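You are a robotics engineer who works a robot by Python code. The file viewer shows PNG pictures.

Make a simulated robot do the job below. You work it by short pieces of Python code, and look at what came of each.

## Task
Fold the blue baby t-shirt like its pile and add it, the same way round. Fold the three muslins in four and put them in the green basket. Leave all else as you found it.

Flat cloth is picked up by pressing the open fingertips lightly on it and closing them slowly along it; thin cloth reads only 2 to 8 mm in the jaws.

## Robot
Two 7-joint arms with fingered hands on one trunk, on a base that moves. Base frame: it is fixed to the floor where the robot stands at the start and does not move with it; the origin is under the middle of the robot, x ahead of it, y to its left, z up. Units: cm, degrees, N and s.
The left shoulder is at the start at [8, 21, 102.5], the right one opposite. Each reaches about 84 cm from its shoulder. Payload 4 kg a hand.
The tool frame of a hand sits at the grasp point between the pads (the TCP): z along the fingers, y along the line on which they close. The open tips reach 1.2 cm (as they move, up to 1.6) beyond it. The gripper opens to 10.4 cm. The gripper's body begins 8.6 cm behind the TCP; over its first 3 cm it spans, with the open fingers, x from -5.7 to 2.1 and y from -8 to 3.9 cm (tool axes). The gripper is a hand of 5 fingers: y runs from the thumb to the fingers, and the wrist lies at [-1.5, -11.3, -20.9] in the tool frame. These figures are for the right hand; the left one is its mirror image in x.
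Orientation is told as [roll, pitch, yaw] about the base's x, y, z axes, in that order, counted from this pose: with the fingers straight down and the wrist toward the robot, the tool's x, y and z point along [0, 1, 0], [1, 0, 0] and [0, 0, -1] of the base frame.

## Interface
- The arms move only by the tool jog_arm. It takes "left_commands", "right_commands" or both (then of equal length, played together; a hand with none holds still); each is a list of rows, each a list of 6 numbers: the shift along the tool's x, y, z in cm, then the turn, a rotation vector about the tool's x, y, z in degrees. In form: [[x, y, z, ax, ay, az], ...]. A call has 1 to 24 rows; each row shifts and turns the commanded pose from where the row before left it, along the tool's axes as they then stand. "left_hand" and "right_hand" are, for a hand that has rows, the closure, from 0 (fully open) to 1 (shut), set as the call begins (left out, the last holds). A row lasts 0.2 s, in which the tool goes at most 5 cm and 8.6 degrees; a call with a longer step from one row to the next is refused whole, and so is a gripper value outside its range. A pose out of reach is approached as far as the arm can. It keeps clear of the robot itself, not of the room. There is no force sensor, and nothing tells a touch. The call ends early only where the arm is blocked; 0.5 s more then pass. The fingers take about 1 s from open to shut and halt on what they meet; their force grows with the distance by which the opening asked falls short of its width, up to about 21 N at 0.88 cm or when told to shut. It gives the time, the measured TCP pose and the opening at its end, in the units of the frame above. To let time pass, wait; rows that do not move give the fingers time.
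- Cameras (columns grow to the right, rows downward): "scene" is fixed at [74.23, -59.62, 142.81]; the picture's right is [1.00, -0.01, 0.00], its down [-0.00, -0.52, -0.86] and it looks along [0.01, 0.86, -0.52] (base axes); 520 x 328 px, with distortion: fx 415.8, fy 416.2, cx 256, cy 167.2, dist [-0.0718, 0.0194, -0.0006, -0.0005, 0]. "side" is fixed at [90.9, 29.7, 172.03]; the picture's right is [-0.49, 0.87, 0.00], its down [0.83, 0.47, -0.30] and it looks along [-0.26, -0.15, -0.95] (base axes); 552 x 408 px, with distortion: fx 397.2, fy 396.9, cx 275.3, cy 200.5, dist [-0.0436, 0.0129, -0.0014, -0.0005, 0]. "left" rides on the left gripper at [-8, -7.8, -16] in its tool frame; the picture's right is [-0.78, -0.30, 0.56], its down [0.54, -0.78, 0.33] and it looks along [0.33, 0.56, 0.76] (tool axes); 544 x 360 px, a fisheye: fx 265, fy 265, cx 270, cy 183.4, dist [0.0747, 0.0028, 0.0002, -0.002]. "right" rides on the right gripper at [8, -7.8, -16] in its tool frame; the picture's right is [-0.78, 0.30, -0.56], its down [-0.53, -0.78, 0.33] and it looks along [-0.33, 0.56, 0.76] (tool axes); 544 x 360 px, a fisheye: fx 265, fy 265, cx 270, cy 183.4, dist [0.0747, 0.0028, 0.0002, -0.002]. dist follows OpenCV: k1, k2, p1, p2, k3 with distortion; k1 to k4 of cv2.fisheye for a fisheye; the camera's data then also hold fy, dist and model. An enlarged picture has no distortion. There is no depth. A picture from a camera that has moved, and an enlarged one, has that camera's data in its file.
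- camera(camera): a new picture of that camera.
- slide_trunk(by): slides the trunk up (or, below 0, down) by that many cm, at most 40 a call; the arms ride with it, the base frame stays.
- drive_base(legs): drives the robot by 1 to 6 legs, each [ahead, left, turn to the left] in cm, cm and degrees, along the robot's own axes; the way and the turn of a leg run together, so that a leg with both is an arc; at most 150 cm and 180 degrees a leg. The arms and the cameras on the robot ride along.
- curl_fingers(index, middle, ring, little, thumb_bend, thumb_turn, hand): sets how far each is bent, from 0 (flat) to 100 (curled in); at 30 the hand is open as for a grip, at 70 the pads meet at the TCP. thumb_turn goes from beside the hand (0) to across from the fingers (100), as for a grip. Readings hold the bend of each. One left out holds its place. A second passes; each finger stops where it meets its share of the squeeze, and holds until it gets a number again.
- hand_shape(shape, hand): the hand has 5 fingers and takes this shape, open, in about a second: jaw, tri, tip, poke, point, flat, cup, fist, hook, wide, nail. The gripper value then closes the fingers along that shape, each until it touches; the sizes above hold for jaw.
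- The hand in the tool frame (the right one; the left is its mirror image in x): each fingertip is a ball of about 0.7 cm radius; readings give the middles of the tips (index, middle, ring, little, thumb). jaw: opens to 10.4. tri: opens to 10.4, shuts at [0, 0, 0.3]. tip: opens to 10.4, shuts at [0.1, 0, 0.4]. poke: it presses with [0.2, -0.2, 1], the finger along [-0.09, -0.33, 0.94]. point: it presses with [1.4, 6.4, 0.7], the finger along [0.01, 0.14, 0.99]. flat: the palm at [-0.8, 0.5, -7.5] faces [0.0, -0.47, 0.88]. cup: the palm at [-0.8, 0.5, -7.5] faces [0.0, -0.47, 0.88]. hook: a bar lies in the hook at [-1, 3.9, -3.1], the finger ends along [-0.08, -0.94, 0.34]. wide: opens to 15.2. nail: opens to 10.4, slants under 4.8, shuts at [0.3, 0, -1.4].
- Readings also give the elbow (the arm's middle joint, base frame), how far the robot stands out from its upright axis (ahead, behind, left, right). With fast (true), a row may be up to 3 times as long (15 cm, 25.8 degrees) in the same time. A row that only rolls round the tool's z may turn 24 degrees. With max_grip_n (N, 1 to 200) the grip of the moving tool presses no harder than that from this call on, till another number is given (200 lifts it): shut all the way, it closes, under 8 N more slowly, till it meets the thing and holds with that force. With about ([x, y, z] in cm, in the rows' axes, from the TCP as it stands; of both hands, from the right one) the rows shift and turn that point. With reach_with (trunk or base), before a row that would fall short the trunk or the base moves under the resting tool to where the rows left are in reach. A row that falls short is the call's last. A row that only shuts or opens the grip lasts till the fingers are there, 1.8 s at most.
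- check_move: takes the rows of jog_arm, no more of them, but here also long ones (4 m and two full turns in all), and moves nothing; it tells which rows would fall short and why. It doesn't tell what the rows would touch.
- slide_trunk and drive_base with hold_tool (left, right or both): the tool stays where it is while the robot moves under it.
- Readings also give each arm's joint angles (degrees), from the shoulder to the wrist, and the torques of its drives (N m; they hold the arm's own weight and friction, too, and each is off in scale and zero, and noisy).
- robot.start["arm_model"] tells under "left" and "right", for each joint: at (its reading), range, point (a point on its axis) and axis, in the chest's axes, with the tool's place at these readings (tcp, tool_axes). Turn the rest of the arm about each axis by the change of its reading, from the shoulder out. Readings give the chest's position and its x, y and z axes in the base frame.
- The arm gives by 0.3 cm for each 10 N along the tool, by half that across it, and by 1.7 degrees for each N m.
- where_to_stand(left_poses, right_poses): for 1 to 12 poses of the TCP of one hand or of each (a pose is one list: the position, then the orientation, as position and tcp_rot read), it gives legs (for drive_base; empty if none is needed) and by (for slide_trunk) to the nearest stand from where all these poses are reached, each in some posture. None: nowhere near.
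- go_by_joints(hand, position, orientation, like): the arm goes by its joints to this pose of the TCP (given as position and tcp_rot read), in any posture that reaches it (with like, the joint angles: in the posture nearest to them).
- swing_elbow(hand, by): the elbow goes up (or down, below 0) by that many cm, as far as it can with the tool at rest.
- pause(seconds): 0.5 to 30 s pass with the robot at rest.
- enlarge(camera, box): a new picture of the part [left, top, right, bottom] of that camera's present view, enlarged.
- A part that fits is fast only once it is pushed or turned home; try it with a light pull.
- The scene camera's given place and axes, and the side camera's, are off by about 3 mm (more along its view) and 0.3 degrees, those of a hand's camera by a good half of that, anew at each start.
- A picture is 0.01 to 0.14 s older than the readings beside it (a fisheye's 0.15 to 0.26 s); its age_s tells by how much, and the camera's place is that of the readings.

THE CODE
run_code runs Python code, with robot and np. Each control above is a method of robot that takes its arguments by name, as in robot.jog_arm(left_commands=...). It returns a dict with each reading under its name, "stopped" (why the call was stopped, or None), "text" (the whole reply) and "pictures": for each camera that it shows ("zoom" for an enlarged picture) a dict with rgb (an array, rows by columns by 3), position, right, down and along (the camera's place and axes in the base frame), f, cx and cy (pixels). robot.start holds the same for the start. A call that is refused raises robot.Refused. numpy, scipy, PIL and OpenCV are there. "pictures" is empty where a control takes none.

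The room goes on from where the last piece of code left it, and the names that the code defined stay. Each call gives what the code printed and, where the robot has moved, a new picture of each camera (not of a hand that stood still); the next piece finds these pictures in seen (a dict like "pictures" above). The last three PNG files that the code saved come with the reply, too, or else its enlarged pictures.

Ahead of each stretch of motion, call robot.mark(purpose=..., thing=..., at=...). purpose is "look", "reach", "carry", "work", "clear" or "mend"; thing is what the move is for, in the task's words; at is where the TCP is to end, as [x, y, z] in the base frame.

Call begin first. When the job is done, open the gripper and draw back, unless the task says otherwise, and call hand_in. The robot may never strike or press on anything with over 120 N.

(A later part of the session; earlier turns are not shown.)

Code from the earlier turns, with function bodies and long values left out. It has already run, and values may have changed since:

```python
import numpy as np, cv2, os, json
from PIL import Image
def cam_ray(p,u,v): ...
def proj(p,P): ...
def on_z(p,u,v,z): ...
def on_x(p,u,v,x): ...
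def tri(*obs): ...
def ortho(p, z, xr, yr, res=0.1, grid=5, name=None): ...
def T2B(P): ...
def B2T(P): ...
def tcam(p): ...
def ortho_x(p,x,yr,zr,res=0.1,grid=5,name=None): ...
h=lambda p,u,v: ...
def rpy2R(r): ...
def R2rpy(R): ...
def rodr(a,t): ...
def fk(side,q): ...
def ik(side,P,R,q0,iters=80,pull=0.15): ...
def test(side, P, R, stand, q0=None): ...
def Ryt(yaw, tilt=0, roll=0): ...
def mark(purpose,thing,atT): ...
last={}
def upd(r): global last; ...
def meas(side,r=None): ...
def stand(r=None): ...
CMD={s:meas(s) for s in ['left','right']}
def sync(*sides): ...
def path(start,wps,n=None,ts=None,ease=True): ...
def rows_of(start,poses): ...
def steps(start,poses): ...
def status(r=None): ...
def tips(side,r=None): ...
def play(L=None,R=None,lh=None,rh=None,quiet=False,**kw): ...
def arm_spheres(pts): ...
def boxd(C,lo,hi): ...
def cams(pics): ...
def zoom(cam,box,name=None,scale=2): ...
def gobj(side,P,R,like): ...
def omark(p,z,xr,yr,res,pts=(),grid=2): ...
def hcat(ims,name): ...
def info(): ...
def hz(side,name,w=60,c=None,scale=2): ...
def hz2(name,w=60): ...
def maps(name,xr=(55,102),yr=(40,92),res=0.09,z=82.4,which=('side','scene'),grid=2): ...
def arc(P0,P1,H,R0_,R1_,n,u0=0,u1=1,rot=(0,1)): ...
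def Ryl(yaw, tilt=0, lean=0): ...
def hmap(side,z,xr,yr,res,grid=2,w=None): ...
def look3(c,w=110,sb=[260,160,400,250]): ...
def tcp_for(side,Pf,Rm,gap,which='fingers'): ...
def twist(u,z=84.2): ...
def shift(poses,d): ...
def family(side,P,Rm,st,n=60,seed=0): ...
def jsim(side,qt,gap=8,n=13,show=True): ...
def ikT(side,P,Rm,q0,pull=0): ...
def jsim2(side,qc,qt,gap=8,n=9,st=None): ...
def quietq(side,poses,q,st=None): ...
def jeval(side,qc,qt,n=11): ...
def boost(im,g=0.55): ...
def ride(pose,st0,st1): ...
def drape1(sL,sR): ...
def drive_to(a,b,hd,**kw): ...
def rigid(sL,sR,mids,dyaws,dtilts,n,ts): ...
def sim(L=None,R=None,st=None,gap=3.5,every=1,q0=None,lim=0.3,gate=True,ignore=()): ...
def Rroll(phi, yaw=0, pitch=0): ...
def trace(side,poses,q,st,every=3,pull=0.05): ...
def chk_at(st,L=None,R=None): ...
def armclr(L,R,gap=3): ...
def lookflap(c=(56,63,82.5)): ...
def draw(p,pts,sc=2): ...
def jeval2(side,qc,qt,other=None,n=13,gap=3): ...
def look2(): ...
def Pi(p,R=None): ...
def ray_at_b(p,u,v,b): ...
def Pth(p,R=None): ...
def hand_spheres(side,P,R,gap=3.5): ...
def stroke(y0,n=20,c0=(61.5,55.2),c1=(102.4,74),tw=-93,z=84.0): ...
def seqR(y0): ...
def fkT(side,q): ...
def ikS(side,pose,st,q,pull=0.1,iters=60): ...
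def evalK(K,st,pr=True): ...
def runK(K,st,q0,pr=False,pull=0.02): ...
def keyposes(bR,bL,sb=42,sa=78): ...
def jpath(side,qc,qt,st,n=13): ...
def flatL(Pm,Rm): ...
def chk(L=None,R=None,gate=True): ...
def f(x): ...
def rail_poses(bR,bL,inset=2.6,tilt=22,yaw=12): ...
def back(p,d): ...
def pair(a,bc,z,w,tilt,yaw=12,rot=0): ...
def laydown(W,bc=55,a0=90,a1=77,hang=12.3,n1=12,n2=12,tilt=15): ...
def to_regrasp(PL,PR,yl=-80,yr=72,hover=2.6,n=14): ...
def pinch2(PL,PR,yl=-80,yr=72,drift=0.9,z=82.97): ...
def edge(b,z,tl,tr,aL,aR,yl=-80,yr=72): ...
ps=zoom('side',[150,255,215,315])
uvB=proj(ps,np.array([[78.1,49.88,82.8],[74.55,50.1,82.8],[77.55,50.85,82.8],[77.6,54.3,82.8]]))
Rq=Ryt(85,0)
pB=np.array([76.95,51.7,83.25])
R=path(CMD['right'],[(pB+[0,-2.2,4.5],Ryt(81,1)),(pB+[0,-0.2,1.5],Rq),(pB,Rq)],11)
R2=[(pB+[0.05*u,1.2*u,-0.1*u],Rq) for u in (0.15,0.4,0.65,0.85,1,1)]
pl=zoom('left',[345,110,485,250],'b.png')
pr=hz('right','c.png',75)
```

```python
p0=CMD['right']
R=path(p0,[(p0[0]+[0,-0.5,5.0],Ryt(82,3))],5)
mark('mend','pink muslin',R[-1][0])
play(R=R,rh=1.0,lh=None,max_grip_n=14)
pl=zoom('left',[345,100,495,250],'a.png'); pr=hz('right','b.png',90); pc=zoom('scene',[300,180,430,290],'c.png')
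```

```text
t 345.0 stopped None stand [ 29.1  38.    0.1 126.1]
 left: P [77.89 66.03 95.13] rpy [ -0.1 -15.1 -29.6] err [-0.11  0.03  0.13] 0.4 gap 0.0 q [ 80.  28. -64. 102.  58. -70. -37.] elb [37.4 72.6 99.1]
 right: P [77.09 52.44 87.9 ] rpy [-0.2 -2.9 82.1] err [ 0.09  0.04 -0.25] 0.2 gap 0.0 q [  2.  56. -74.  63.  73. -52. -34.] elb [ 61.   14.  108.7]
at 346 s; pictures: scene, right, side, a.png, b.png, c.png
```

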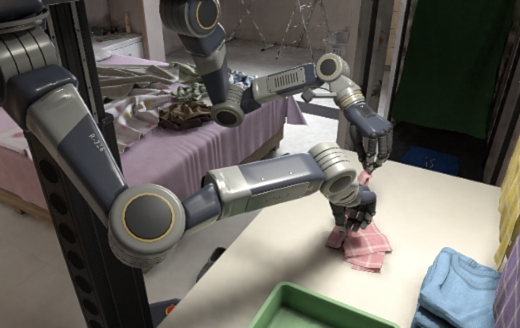

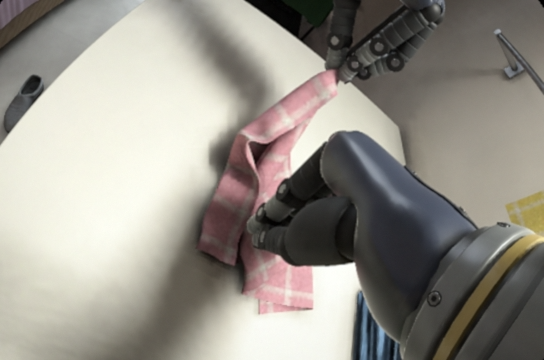

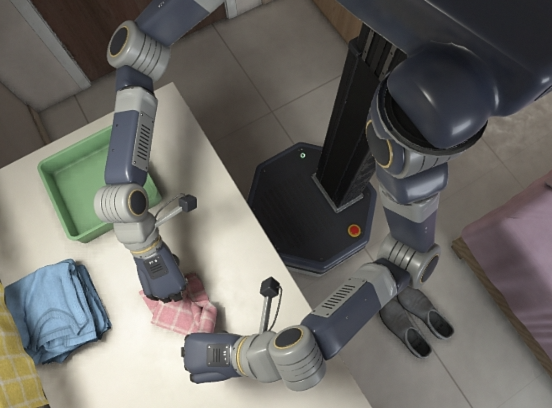

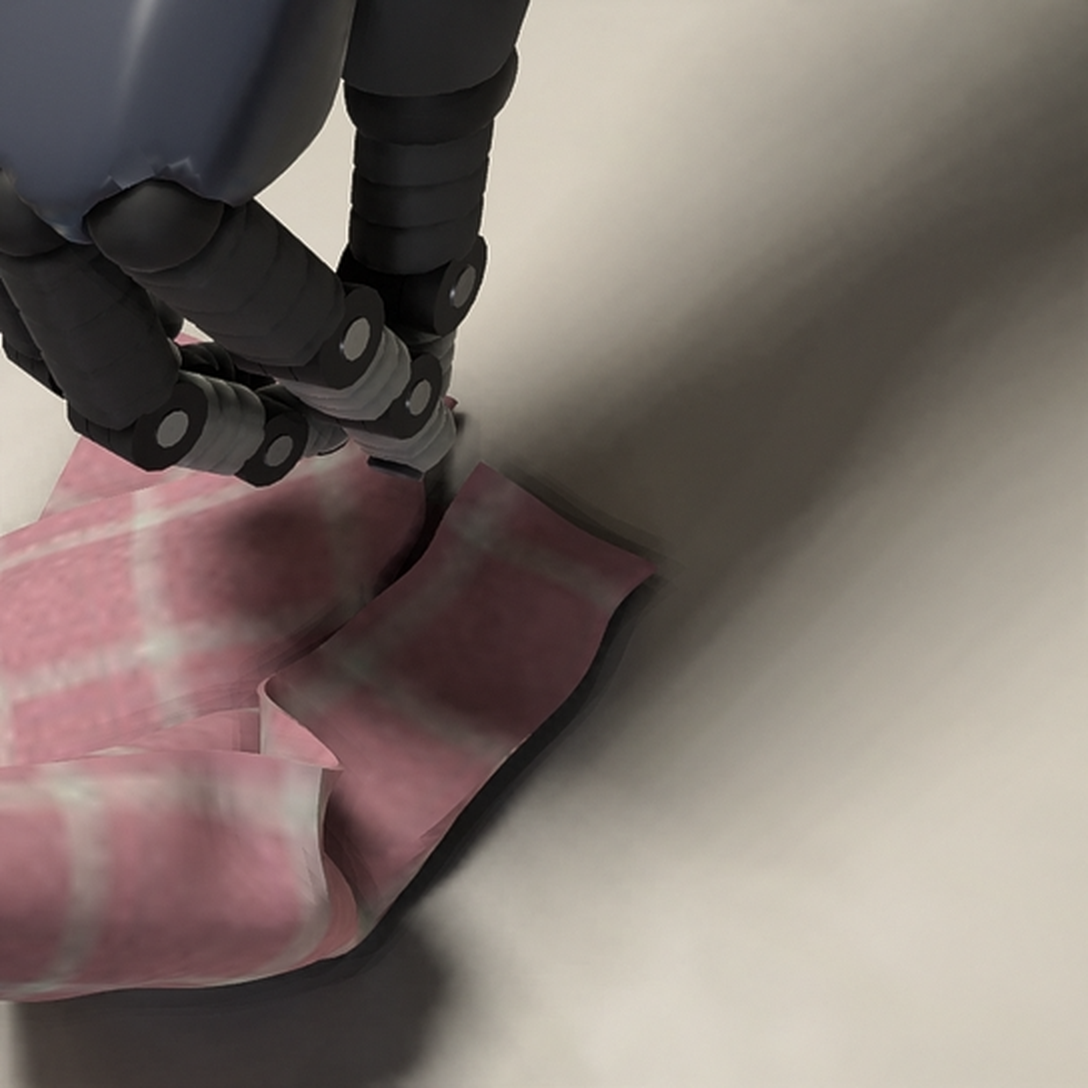

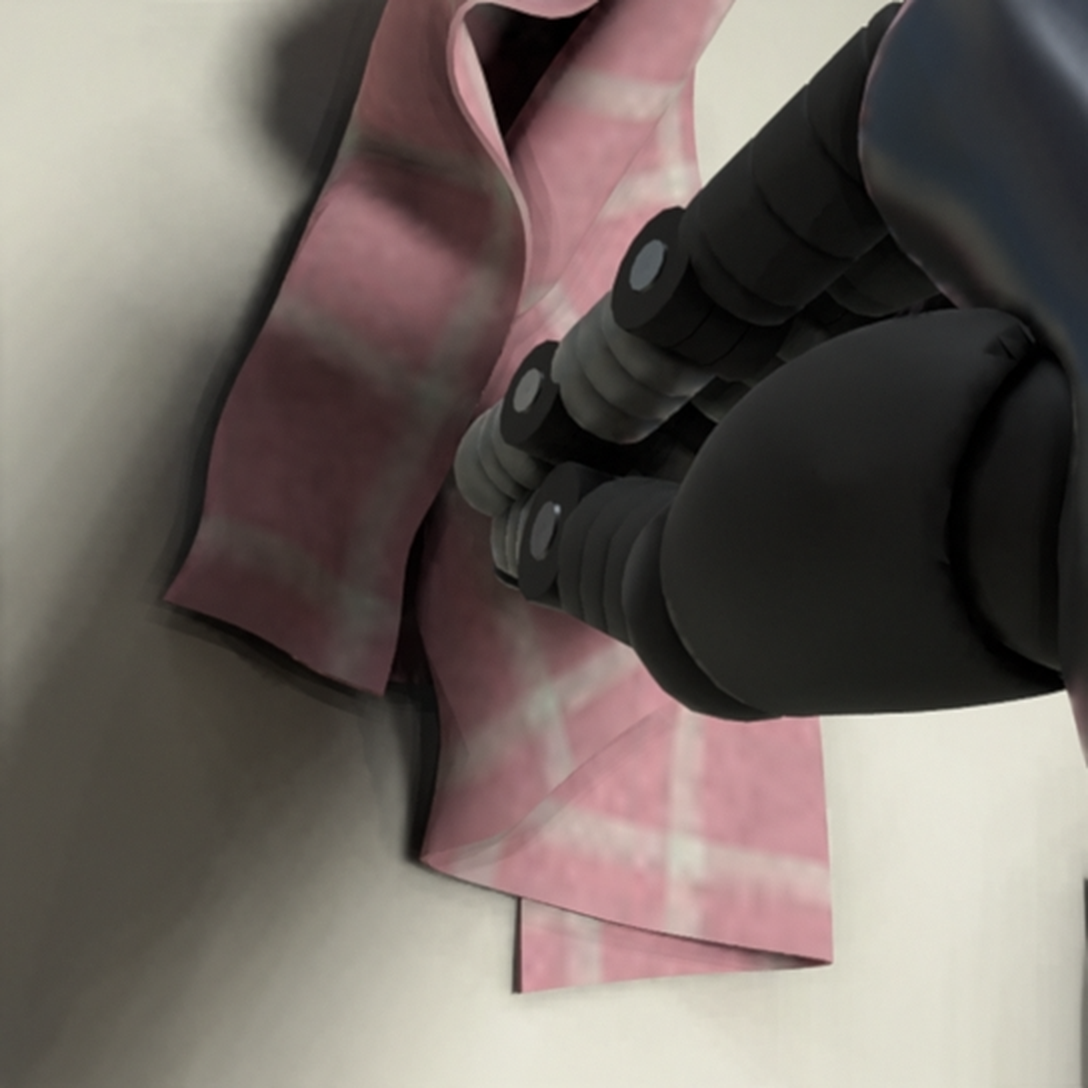

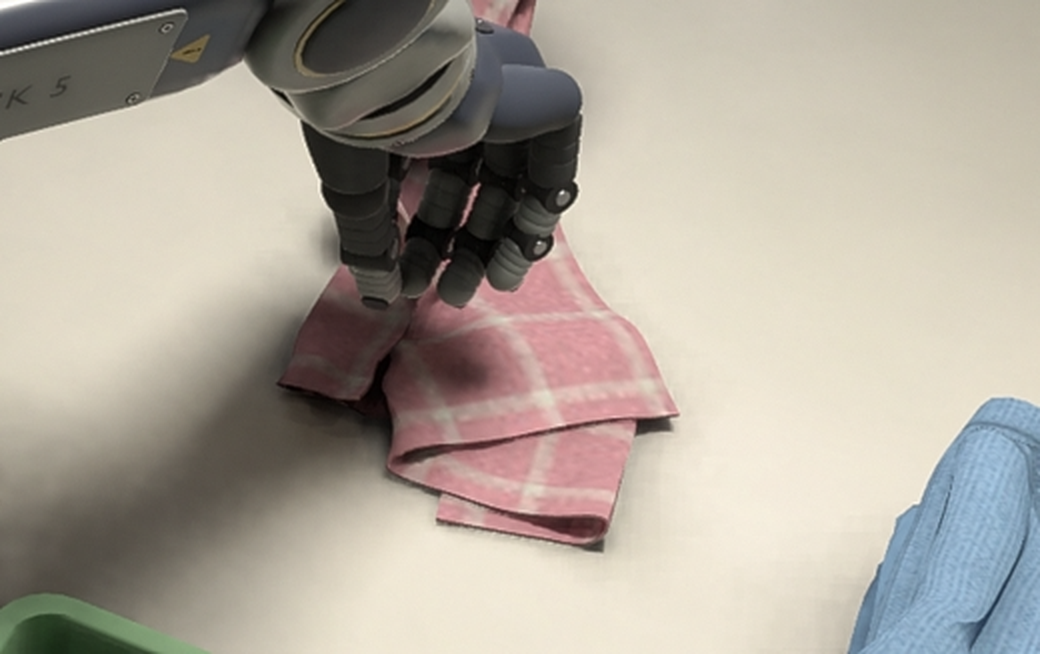

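```python
l0,r0=CMD['left'],CMD['right']
eL=(np.array([80,60,115.5]),Ryt(-24,24)); eR=(np.array([77,44,96.]),Ryl(25,12,35))
Lh=[l0,l0]+path(l0,[((79,64,104),Ryt(-28,18)),eL],12); Rh=path(r0,[((76.5,46.5,91.5),Ryl(62,6,12)),eR],14)
print(steps(l0,Lh),steps(r0,Rh),armclr(Lh,Rh,4))
sim(Lh,Rh,gap=4); chk(Lh,Rh)
mark('mend','pink muslin',eL[0])
play(Lh,Rh,rh=0.6)
pr=zoom('right',[60,60,340,340],'a.png'); pc=zoom('scene',[300,120,480,290],'b.png'); ps=zoom('side',[110,240,270,380],'c.png')
```

```text
(np.float64(2.28), np.float64(1.35)) (np.float64(1.47), np.float64(6.47)) [7.6, 8.7, 10.0, 11.4, 12.5, 13.4, 14.2, 15.1, 16.0, 16.9, 17.8, 18.5, 19.1, 19.6]
{'arms': (7.6, 0)} {'left': array([ 60.,  53., -48., 115.,  59., -77.,   3.]), 'right': array([ 38.,  10., -66., 102.,  29., -39.,  13.])}
every row is in reach
t 352.3 stopped None stand [ 29.1  38.    0.1 126.1]
 left: P [ 79.96  59.89 115.62] rpy [  0.  -24.3 -23.9] err [-0.04 -0.11  0.12] 0.3 gap 0.0 q [ 61.  54. -48. 116.  59. -77.   4.] elb [ 47.   80.1 107.3]
 right: P [77.06 44.09 95.9 ] rpy [ 34.7 -24.2  13.8] err [ 0.06  0.09 -0.1 ] 0.2 gap 4.16 q [ 42.  10. -70. 102.  29. -38.  14.] elb [38.9 12.4 96.4]
at 353 s; pictures: scene, right, left, side, a.png, b.png, c.png
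```

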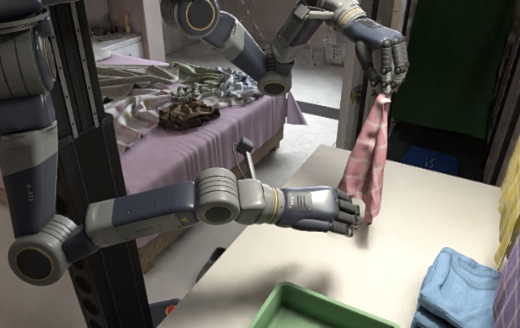

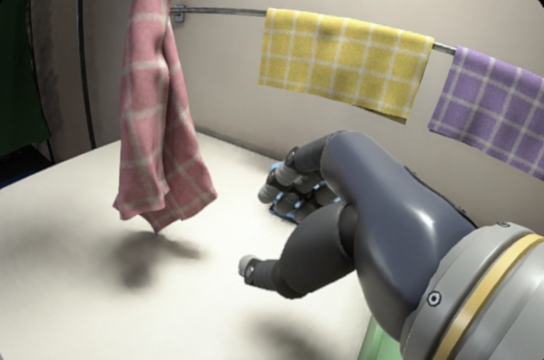

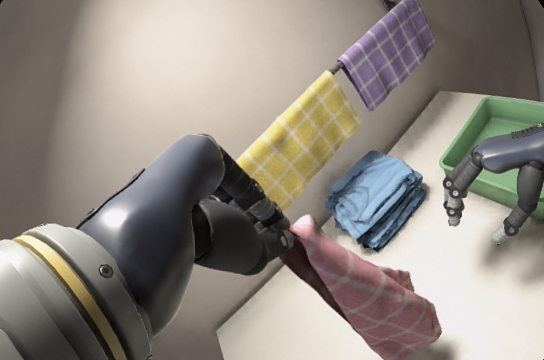

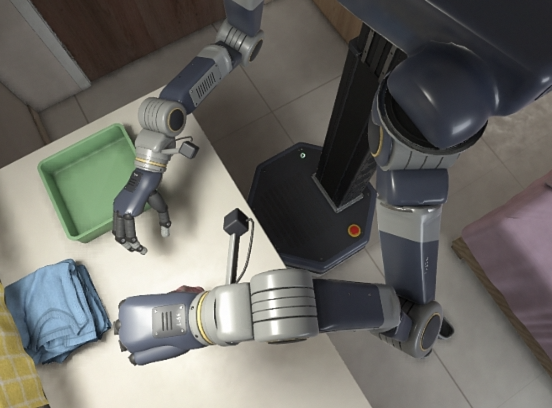

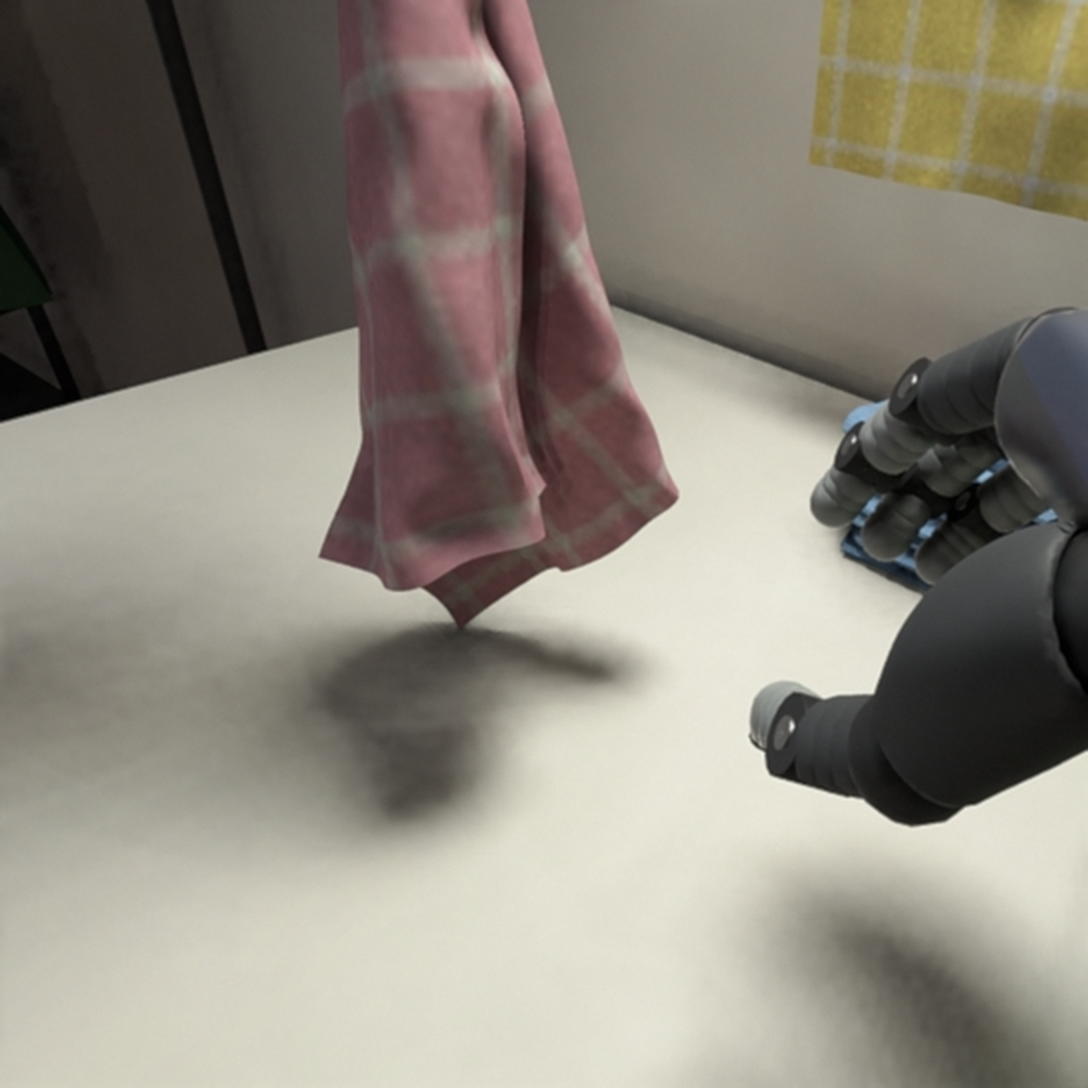

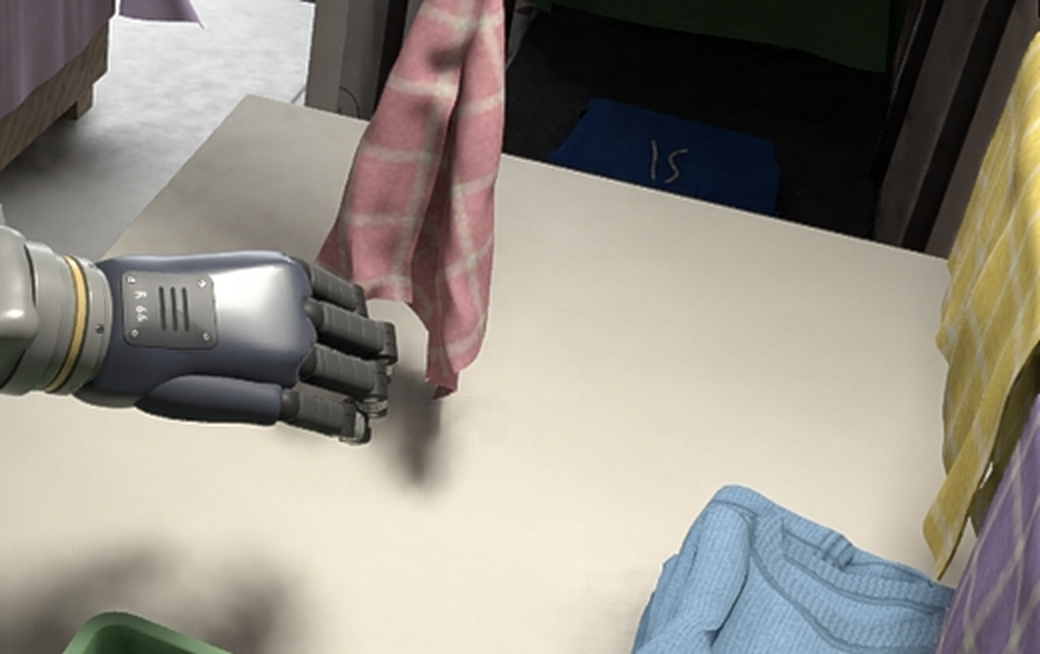

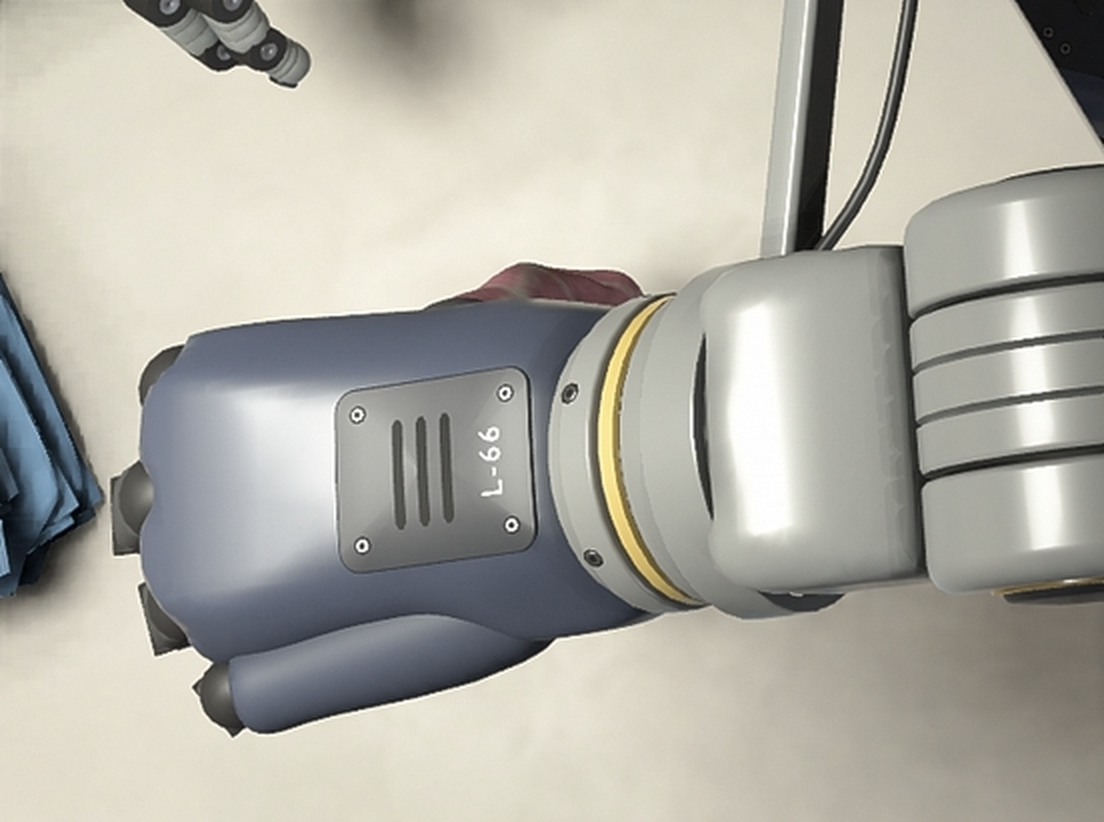

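```python
pr=zoom('right',[125,150,225,250],'a.png'); pc=zoom('scene',[335,170,405,240],'b.png'); pl=zoom('left',[360,255,460,355],'c.png')
```

```text
at 355 s; pictures: a.png, b.png, c.png
```

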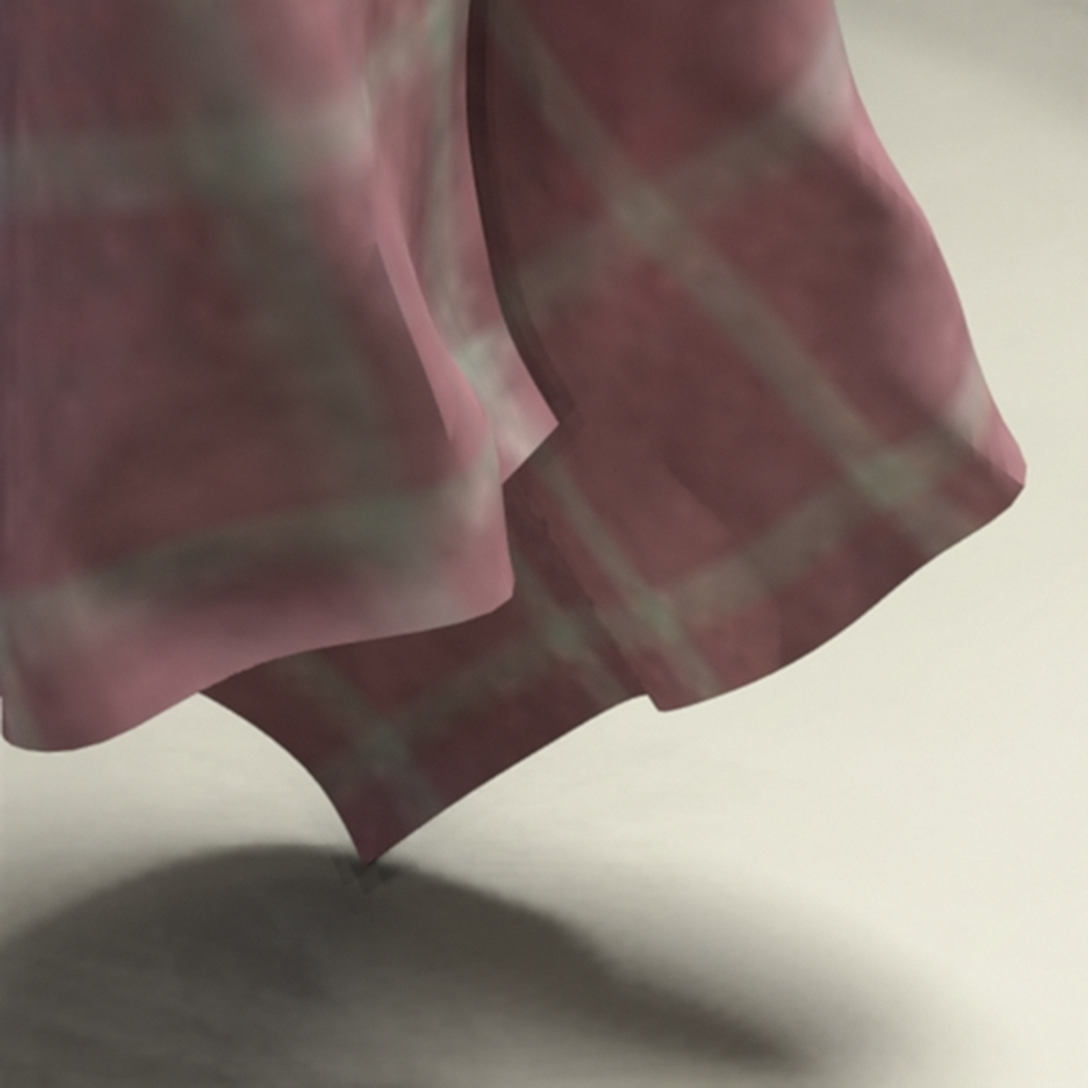

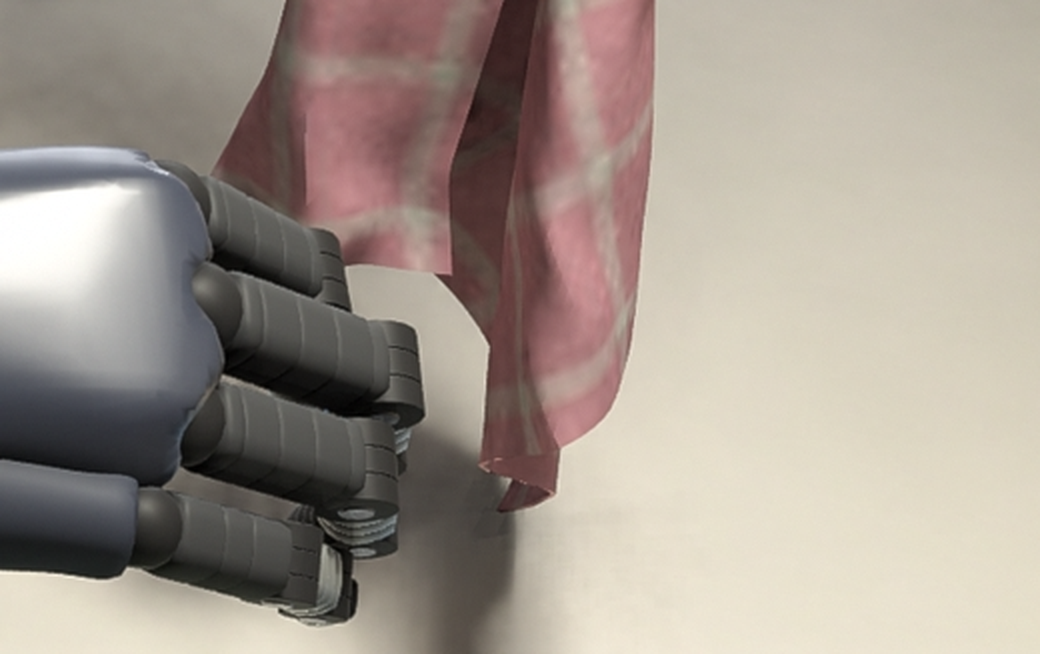

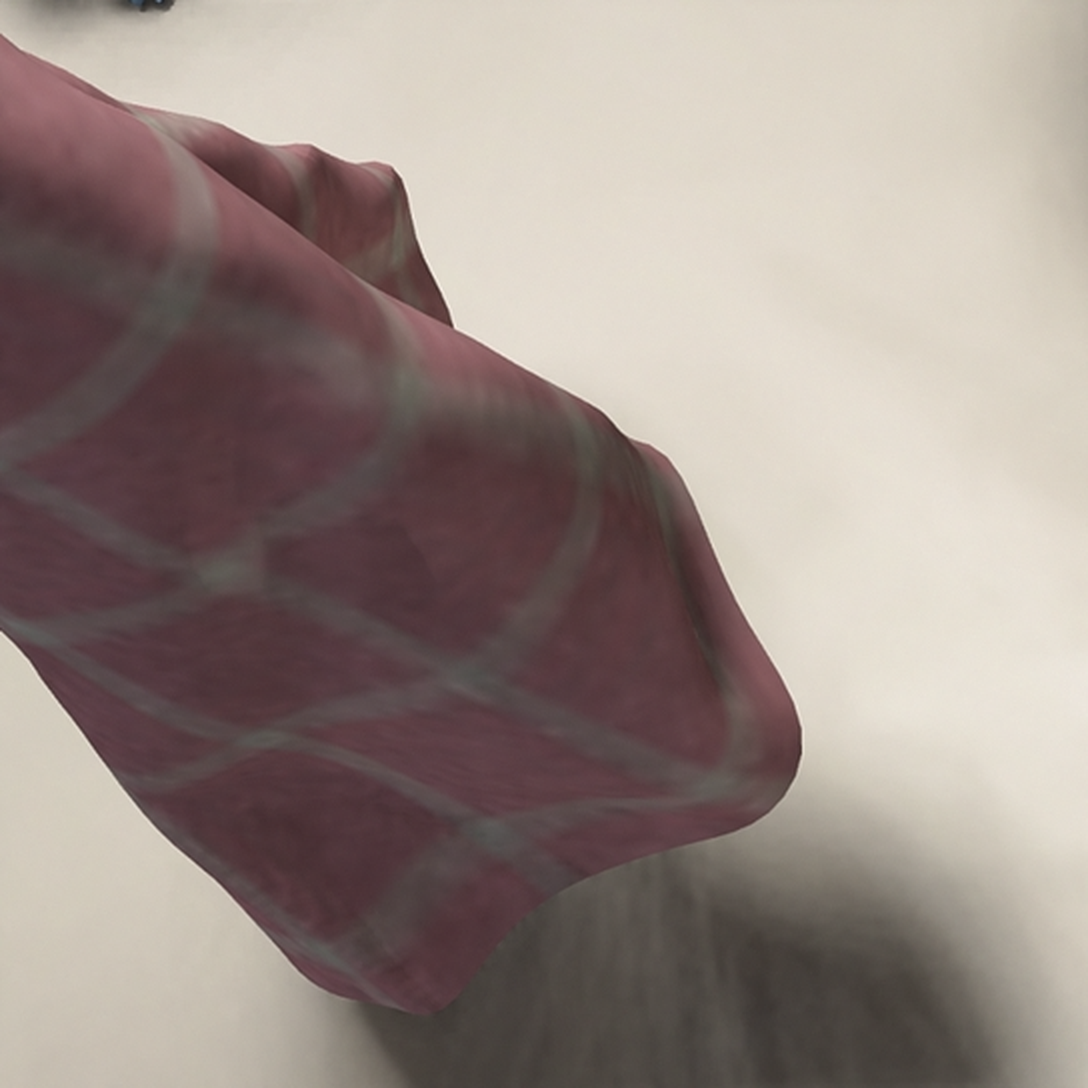

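```python
for nm,a_,b_ in [('B',(558,424),(452,275)),('x B',(470,362),(415,215)),('x up',(440,35),(447,70)),('fold D',(1022,482),(484,467)),('C',(367,865),(499,511))]:
    print(nm,tri(h(pr,*a_),h(pc,*b_)))
for nm,a_,b_ in [('near flap fold',(512,592),(655,445)),('near bulge',(30,748),(800,740)),('x',(385,515),(660,500)),('fold D',(1022,482),(392,168))]:
    print(nm,tri(h(pr,*a_),h(pl,*b_)))
print(pr['position'].round(1))
```

```text
B (array([79.7, 56.6, 92.7]), [0.19, 0.19])
x B (array([78.6, 56.6, 94. ]), [0.18, 0.18])
x up (array([78.8, 56.8, 97.6]), [0.09, 0.09])
fold D (array([82.1, 52. , 92.1]), [0.77, 0.77])
C (array([80.7, 62.3, 82.3]), [0.18, 0.18])
near flap fold (array([76.9, 54.2, 93.5]), [0.07, 0.07])
near bulge (array([73.5, 56.1, 93. ]), [0.3, 0.3])
x (array([76.1, 54.8, 94.5]), [0.02, 0.02])
fold D (array([83. , 52.9, 92.1]), [0.06, 0.06])
[ 63.7  38.3 108.8]
at 355 s; pictures: none, as the robot has not moved
```

```python
def Rlean(yaw,lean,tilt=0):
    return rodr([0,0,1],np.radians(yaw))@rodr([1,0,0],np.radians(lean))@Ryt(0,tilt)
Rq=Rlean(12,54); print(Rq.round(2))
pC=np.array([76.7,56.0,94.4])-0.35*Rq[:,2]
R=path(CMD['right'],[(pC-4.5*Rq[:,2]*np.array([1,1,0.5]),Rq),(pC,Rq)],10)
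sim(R=R,gap=3.9); chk(R=R); trace('right',R,np.array(last['right_joint angles']),stand(),3,pull=0.01)
mark('mend','pink muslin',pC)
play(R=R,rh=0.61)
pr=hz('right','a.png',60); pl=zoom('left',[360,235,480,355],'b.png'); pc=zoom('scene',[305,160,405,240],'c.png')
```

```text
[[-0.1  1.  -0.2]
 [ 0.6  0.2  0.8]
 [ 0.8  0.  -0.6]]
{} {'left': array([ 65.,  58., -54., 115.,  62., -72.,   6.]), 'right': array([  9.,  31., -58.,  81.,  40., -37.,  50.])}
every row is in reach
   r 0 [77.1 44.2 96. ] q [ 40.  13. -69. 101.  30. -39.  18.] mg 46 err 0.0 elb [40. 12. 97.] wr [ 64.  27. 106.]
   r 3 [77.4 46.4 96. ] q [ 31.  21. -65.  96.  36. -41.  30.] mg 51 err 0.0 elb [44. 10. 98.] wr [ 67.  28. 107.]
   r 6 [77.5 51.1 95.9] q [ 19.  29. -60.  87.  44. -41.  43.] mg 60 err 0.0 elb [49. 11. 99.] wr [ 70.  32. 107.]
   r 9 [76.8 55.7 94.6] q [  9.  31. -59.  81.  40. -37.  51.] mg 66 err 0.0 elb [ 51.  13. 100.] wr [ 69.  36. 106.]
t 357.3 stopped None stand [ 29.1  38.    0.1 126.1]
 left: P [ 79.98  59.91 115.62] rpy [  0.  -24.3 -23.9] err [-0.02 -0.09  0.12] 0.3 gap 0.0 q [ 61.  54. -48. 116.  59. -77.   4.] elb [ 46.7  80.1 107.2]
 right: P [76.95 55.88 94.45] rpy [53.9 -0.1 11.8] err [ 0.19  0.16 -0.16] 0.2 gap 4.09 q [  9.  31. -59.  82.  39. -37.  51.] elb [ 50.8  12.8 100. ]
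at 359 s; pictures: scene, right, side, a.png, b.png, c.png
```

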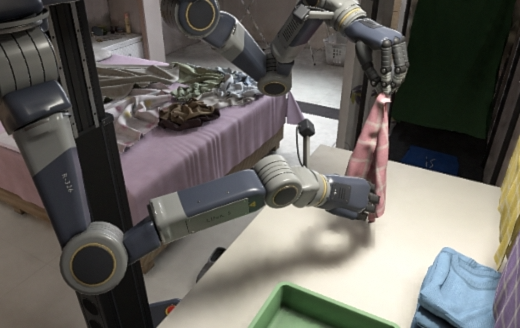

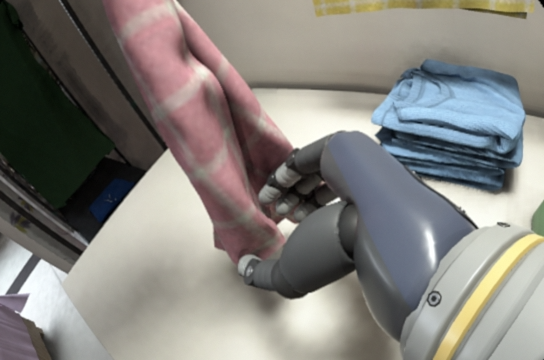

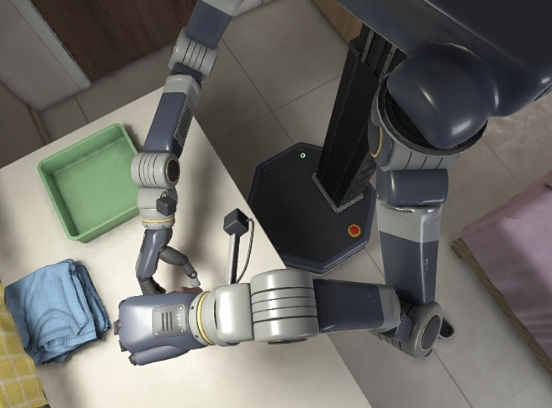

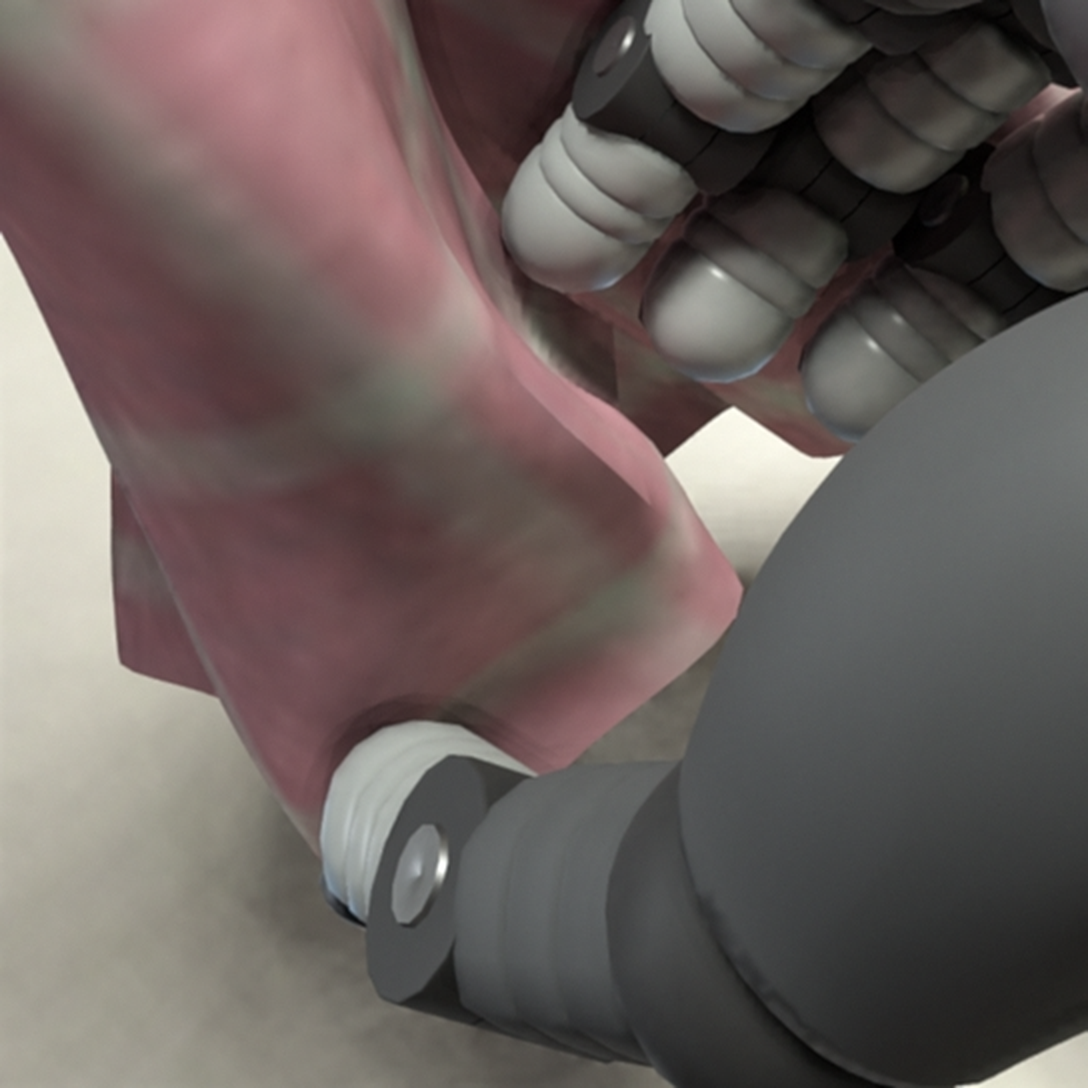

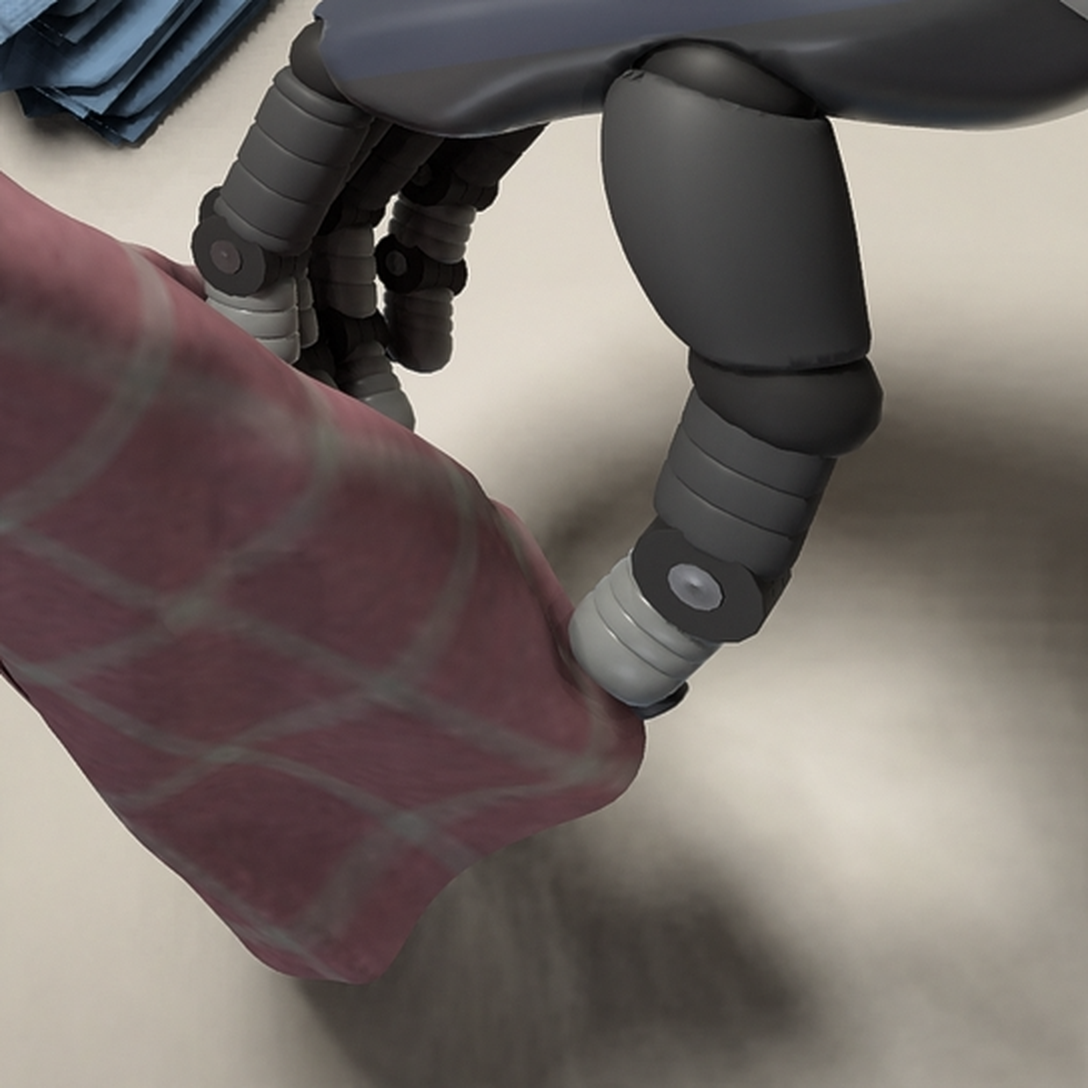

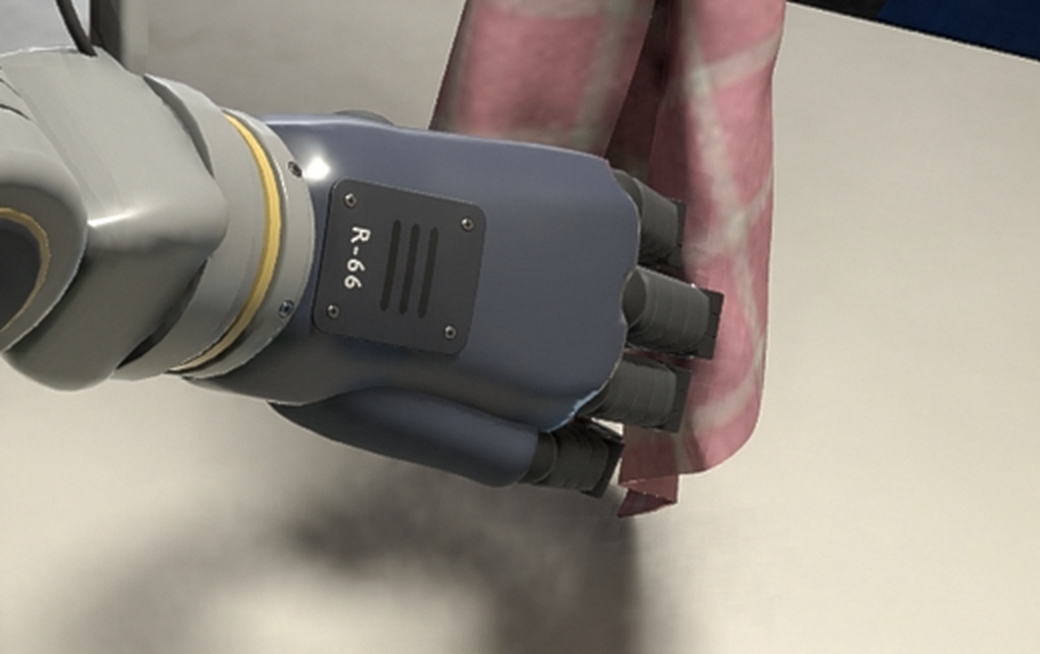

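```python
p0=CMD['right']
R=[(p0[0]+np.array([0.3,-0.3,0.1])*u,p0[1]) for u in (0.1,0.3,0.6,0.85,1,1,1)]
mark('mend','pink muslin',R[-1][0])
play(R=R,rh=1.0,max_grip_n=7,quiet=True); info()
p1=CMD['right']
R=path(p1,[(p1[0]+[0.5,-5,2.5],Rlean(12,48))],5)
play(R=R,rh=1.0,max_grip_n=14)
pr=hz('right','a.png',70); pl=zoom('left',[360,205,510,355],'b.png'); pc=zoom('scene',[305,140,425,240],'c.png')
```

```text
left tips [[ 80.37  59.44 115.33] [ 80.55  60.77 115.39] [ 81.07  62.44 115.53] [ 79.42  60.32 114.94]] bend [67.0, 72.0, 72.0, 72.0, 70.0, 100.0] tq [0.71, 9.62, 4.49, 2.22, -0.23, 1.44, 0.04]
right tips [[77.89 56.41 94.86] [77.84 55.36 93.45] [77.7  53.92 92.23] [76.53 55.72 94.4 ]] bend [66.0, 70.0, 71.0, 71.0, 70.0, 100.0] tq [-0.56, 7.59, 2.34, 5.36, 0.04, 1.14, -0.03]
t 362.2 stopped None stand [ 29.1  38.    0.1 126.1]
 left: P [ 79.98  59.91 115.61] rpy [  0.  -24.3 -23.9] err [-0.02 -0.09  0.11] 0.3 gap 0.0 q [ 61.  54. -48. 116.  59. -77.   4.] elb [ 46.7  80.1 107.2]
 right: P [77.64 50.58 97.  ] rpy [48.2 -0.  12.1] err [ 0.08  0.16 -0.21] 0.2 gap 0.0 q [ 17.  32. -59.  90.  40. -49.  48.] elb [50.5 11.3 99.9]
at 363 s; pictures: scene, right, side, a.png, b.png, c.png
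```

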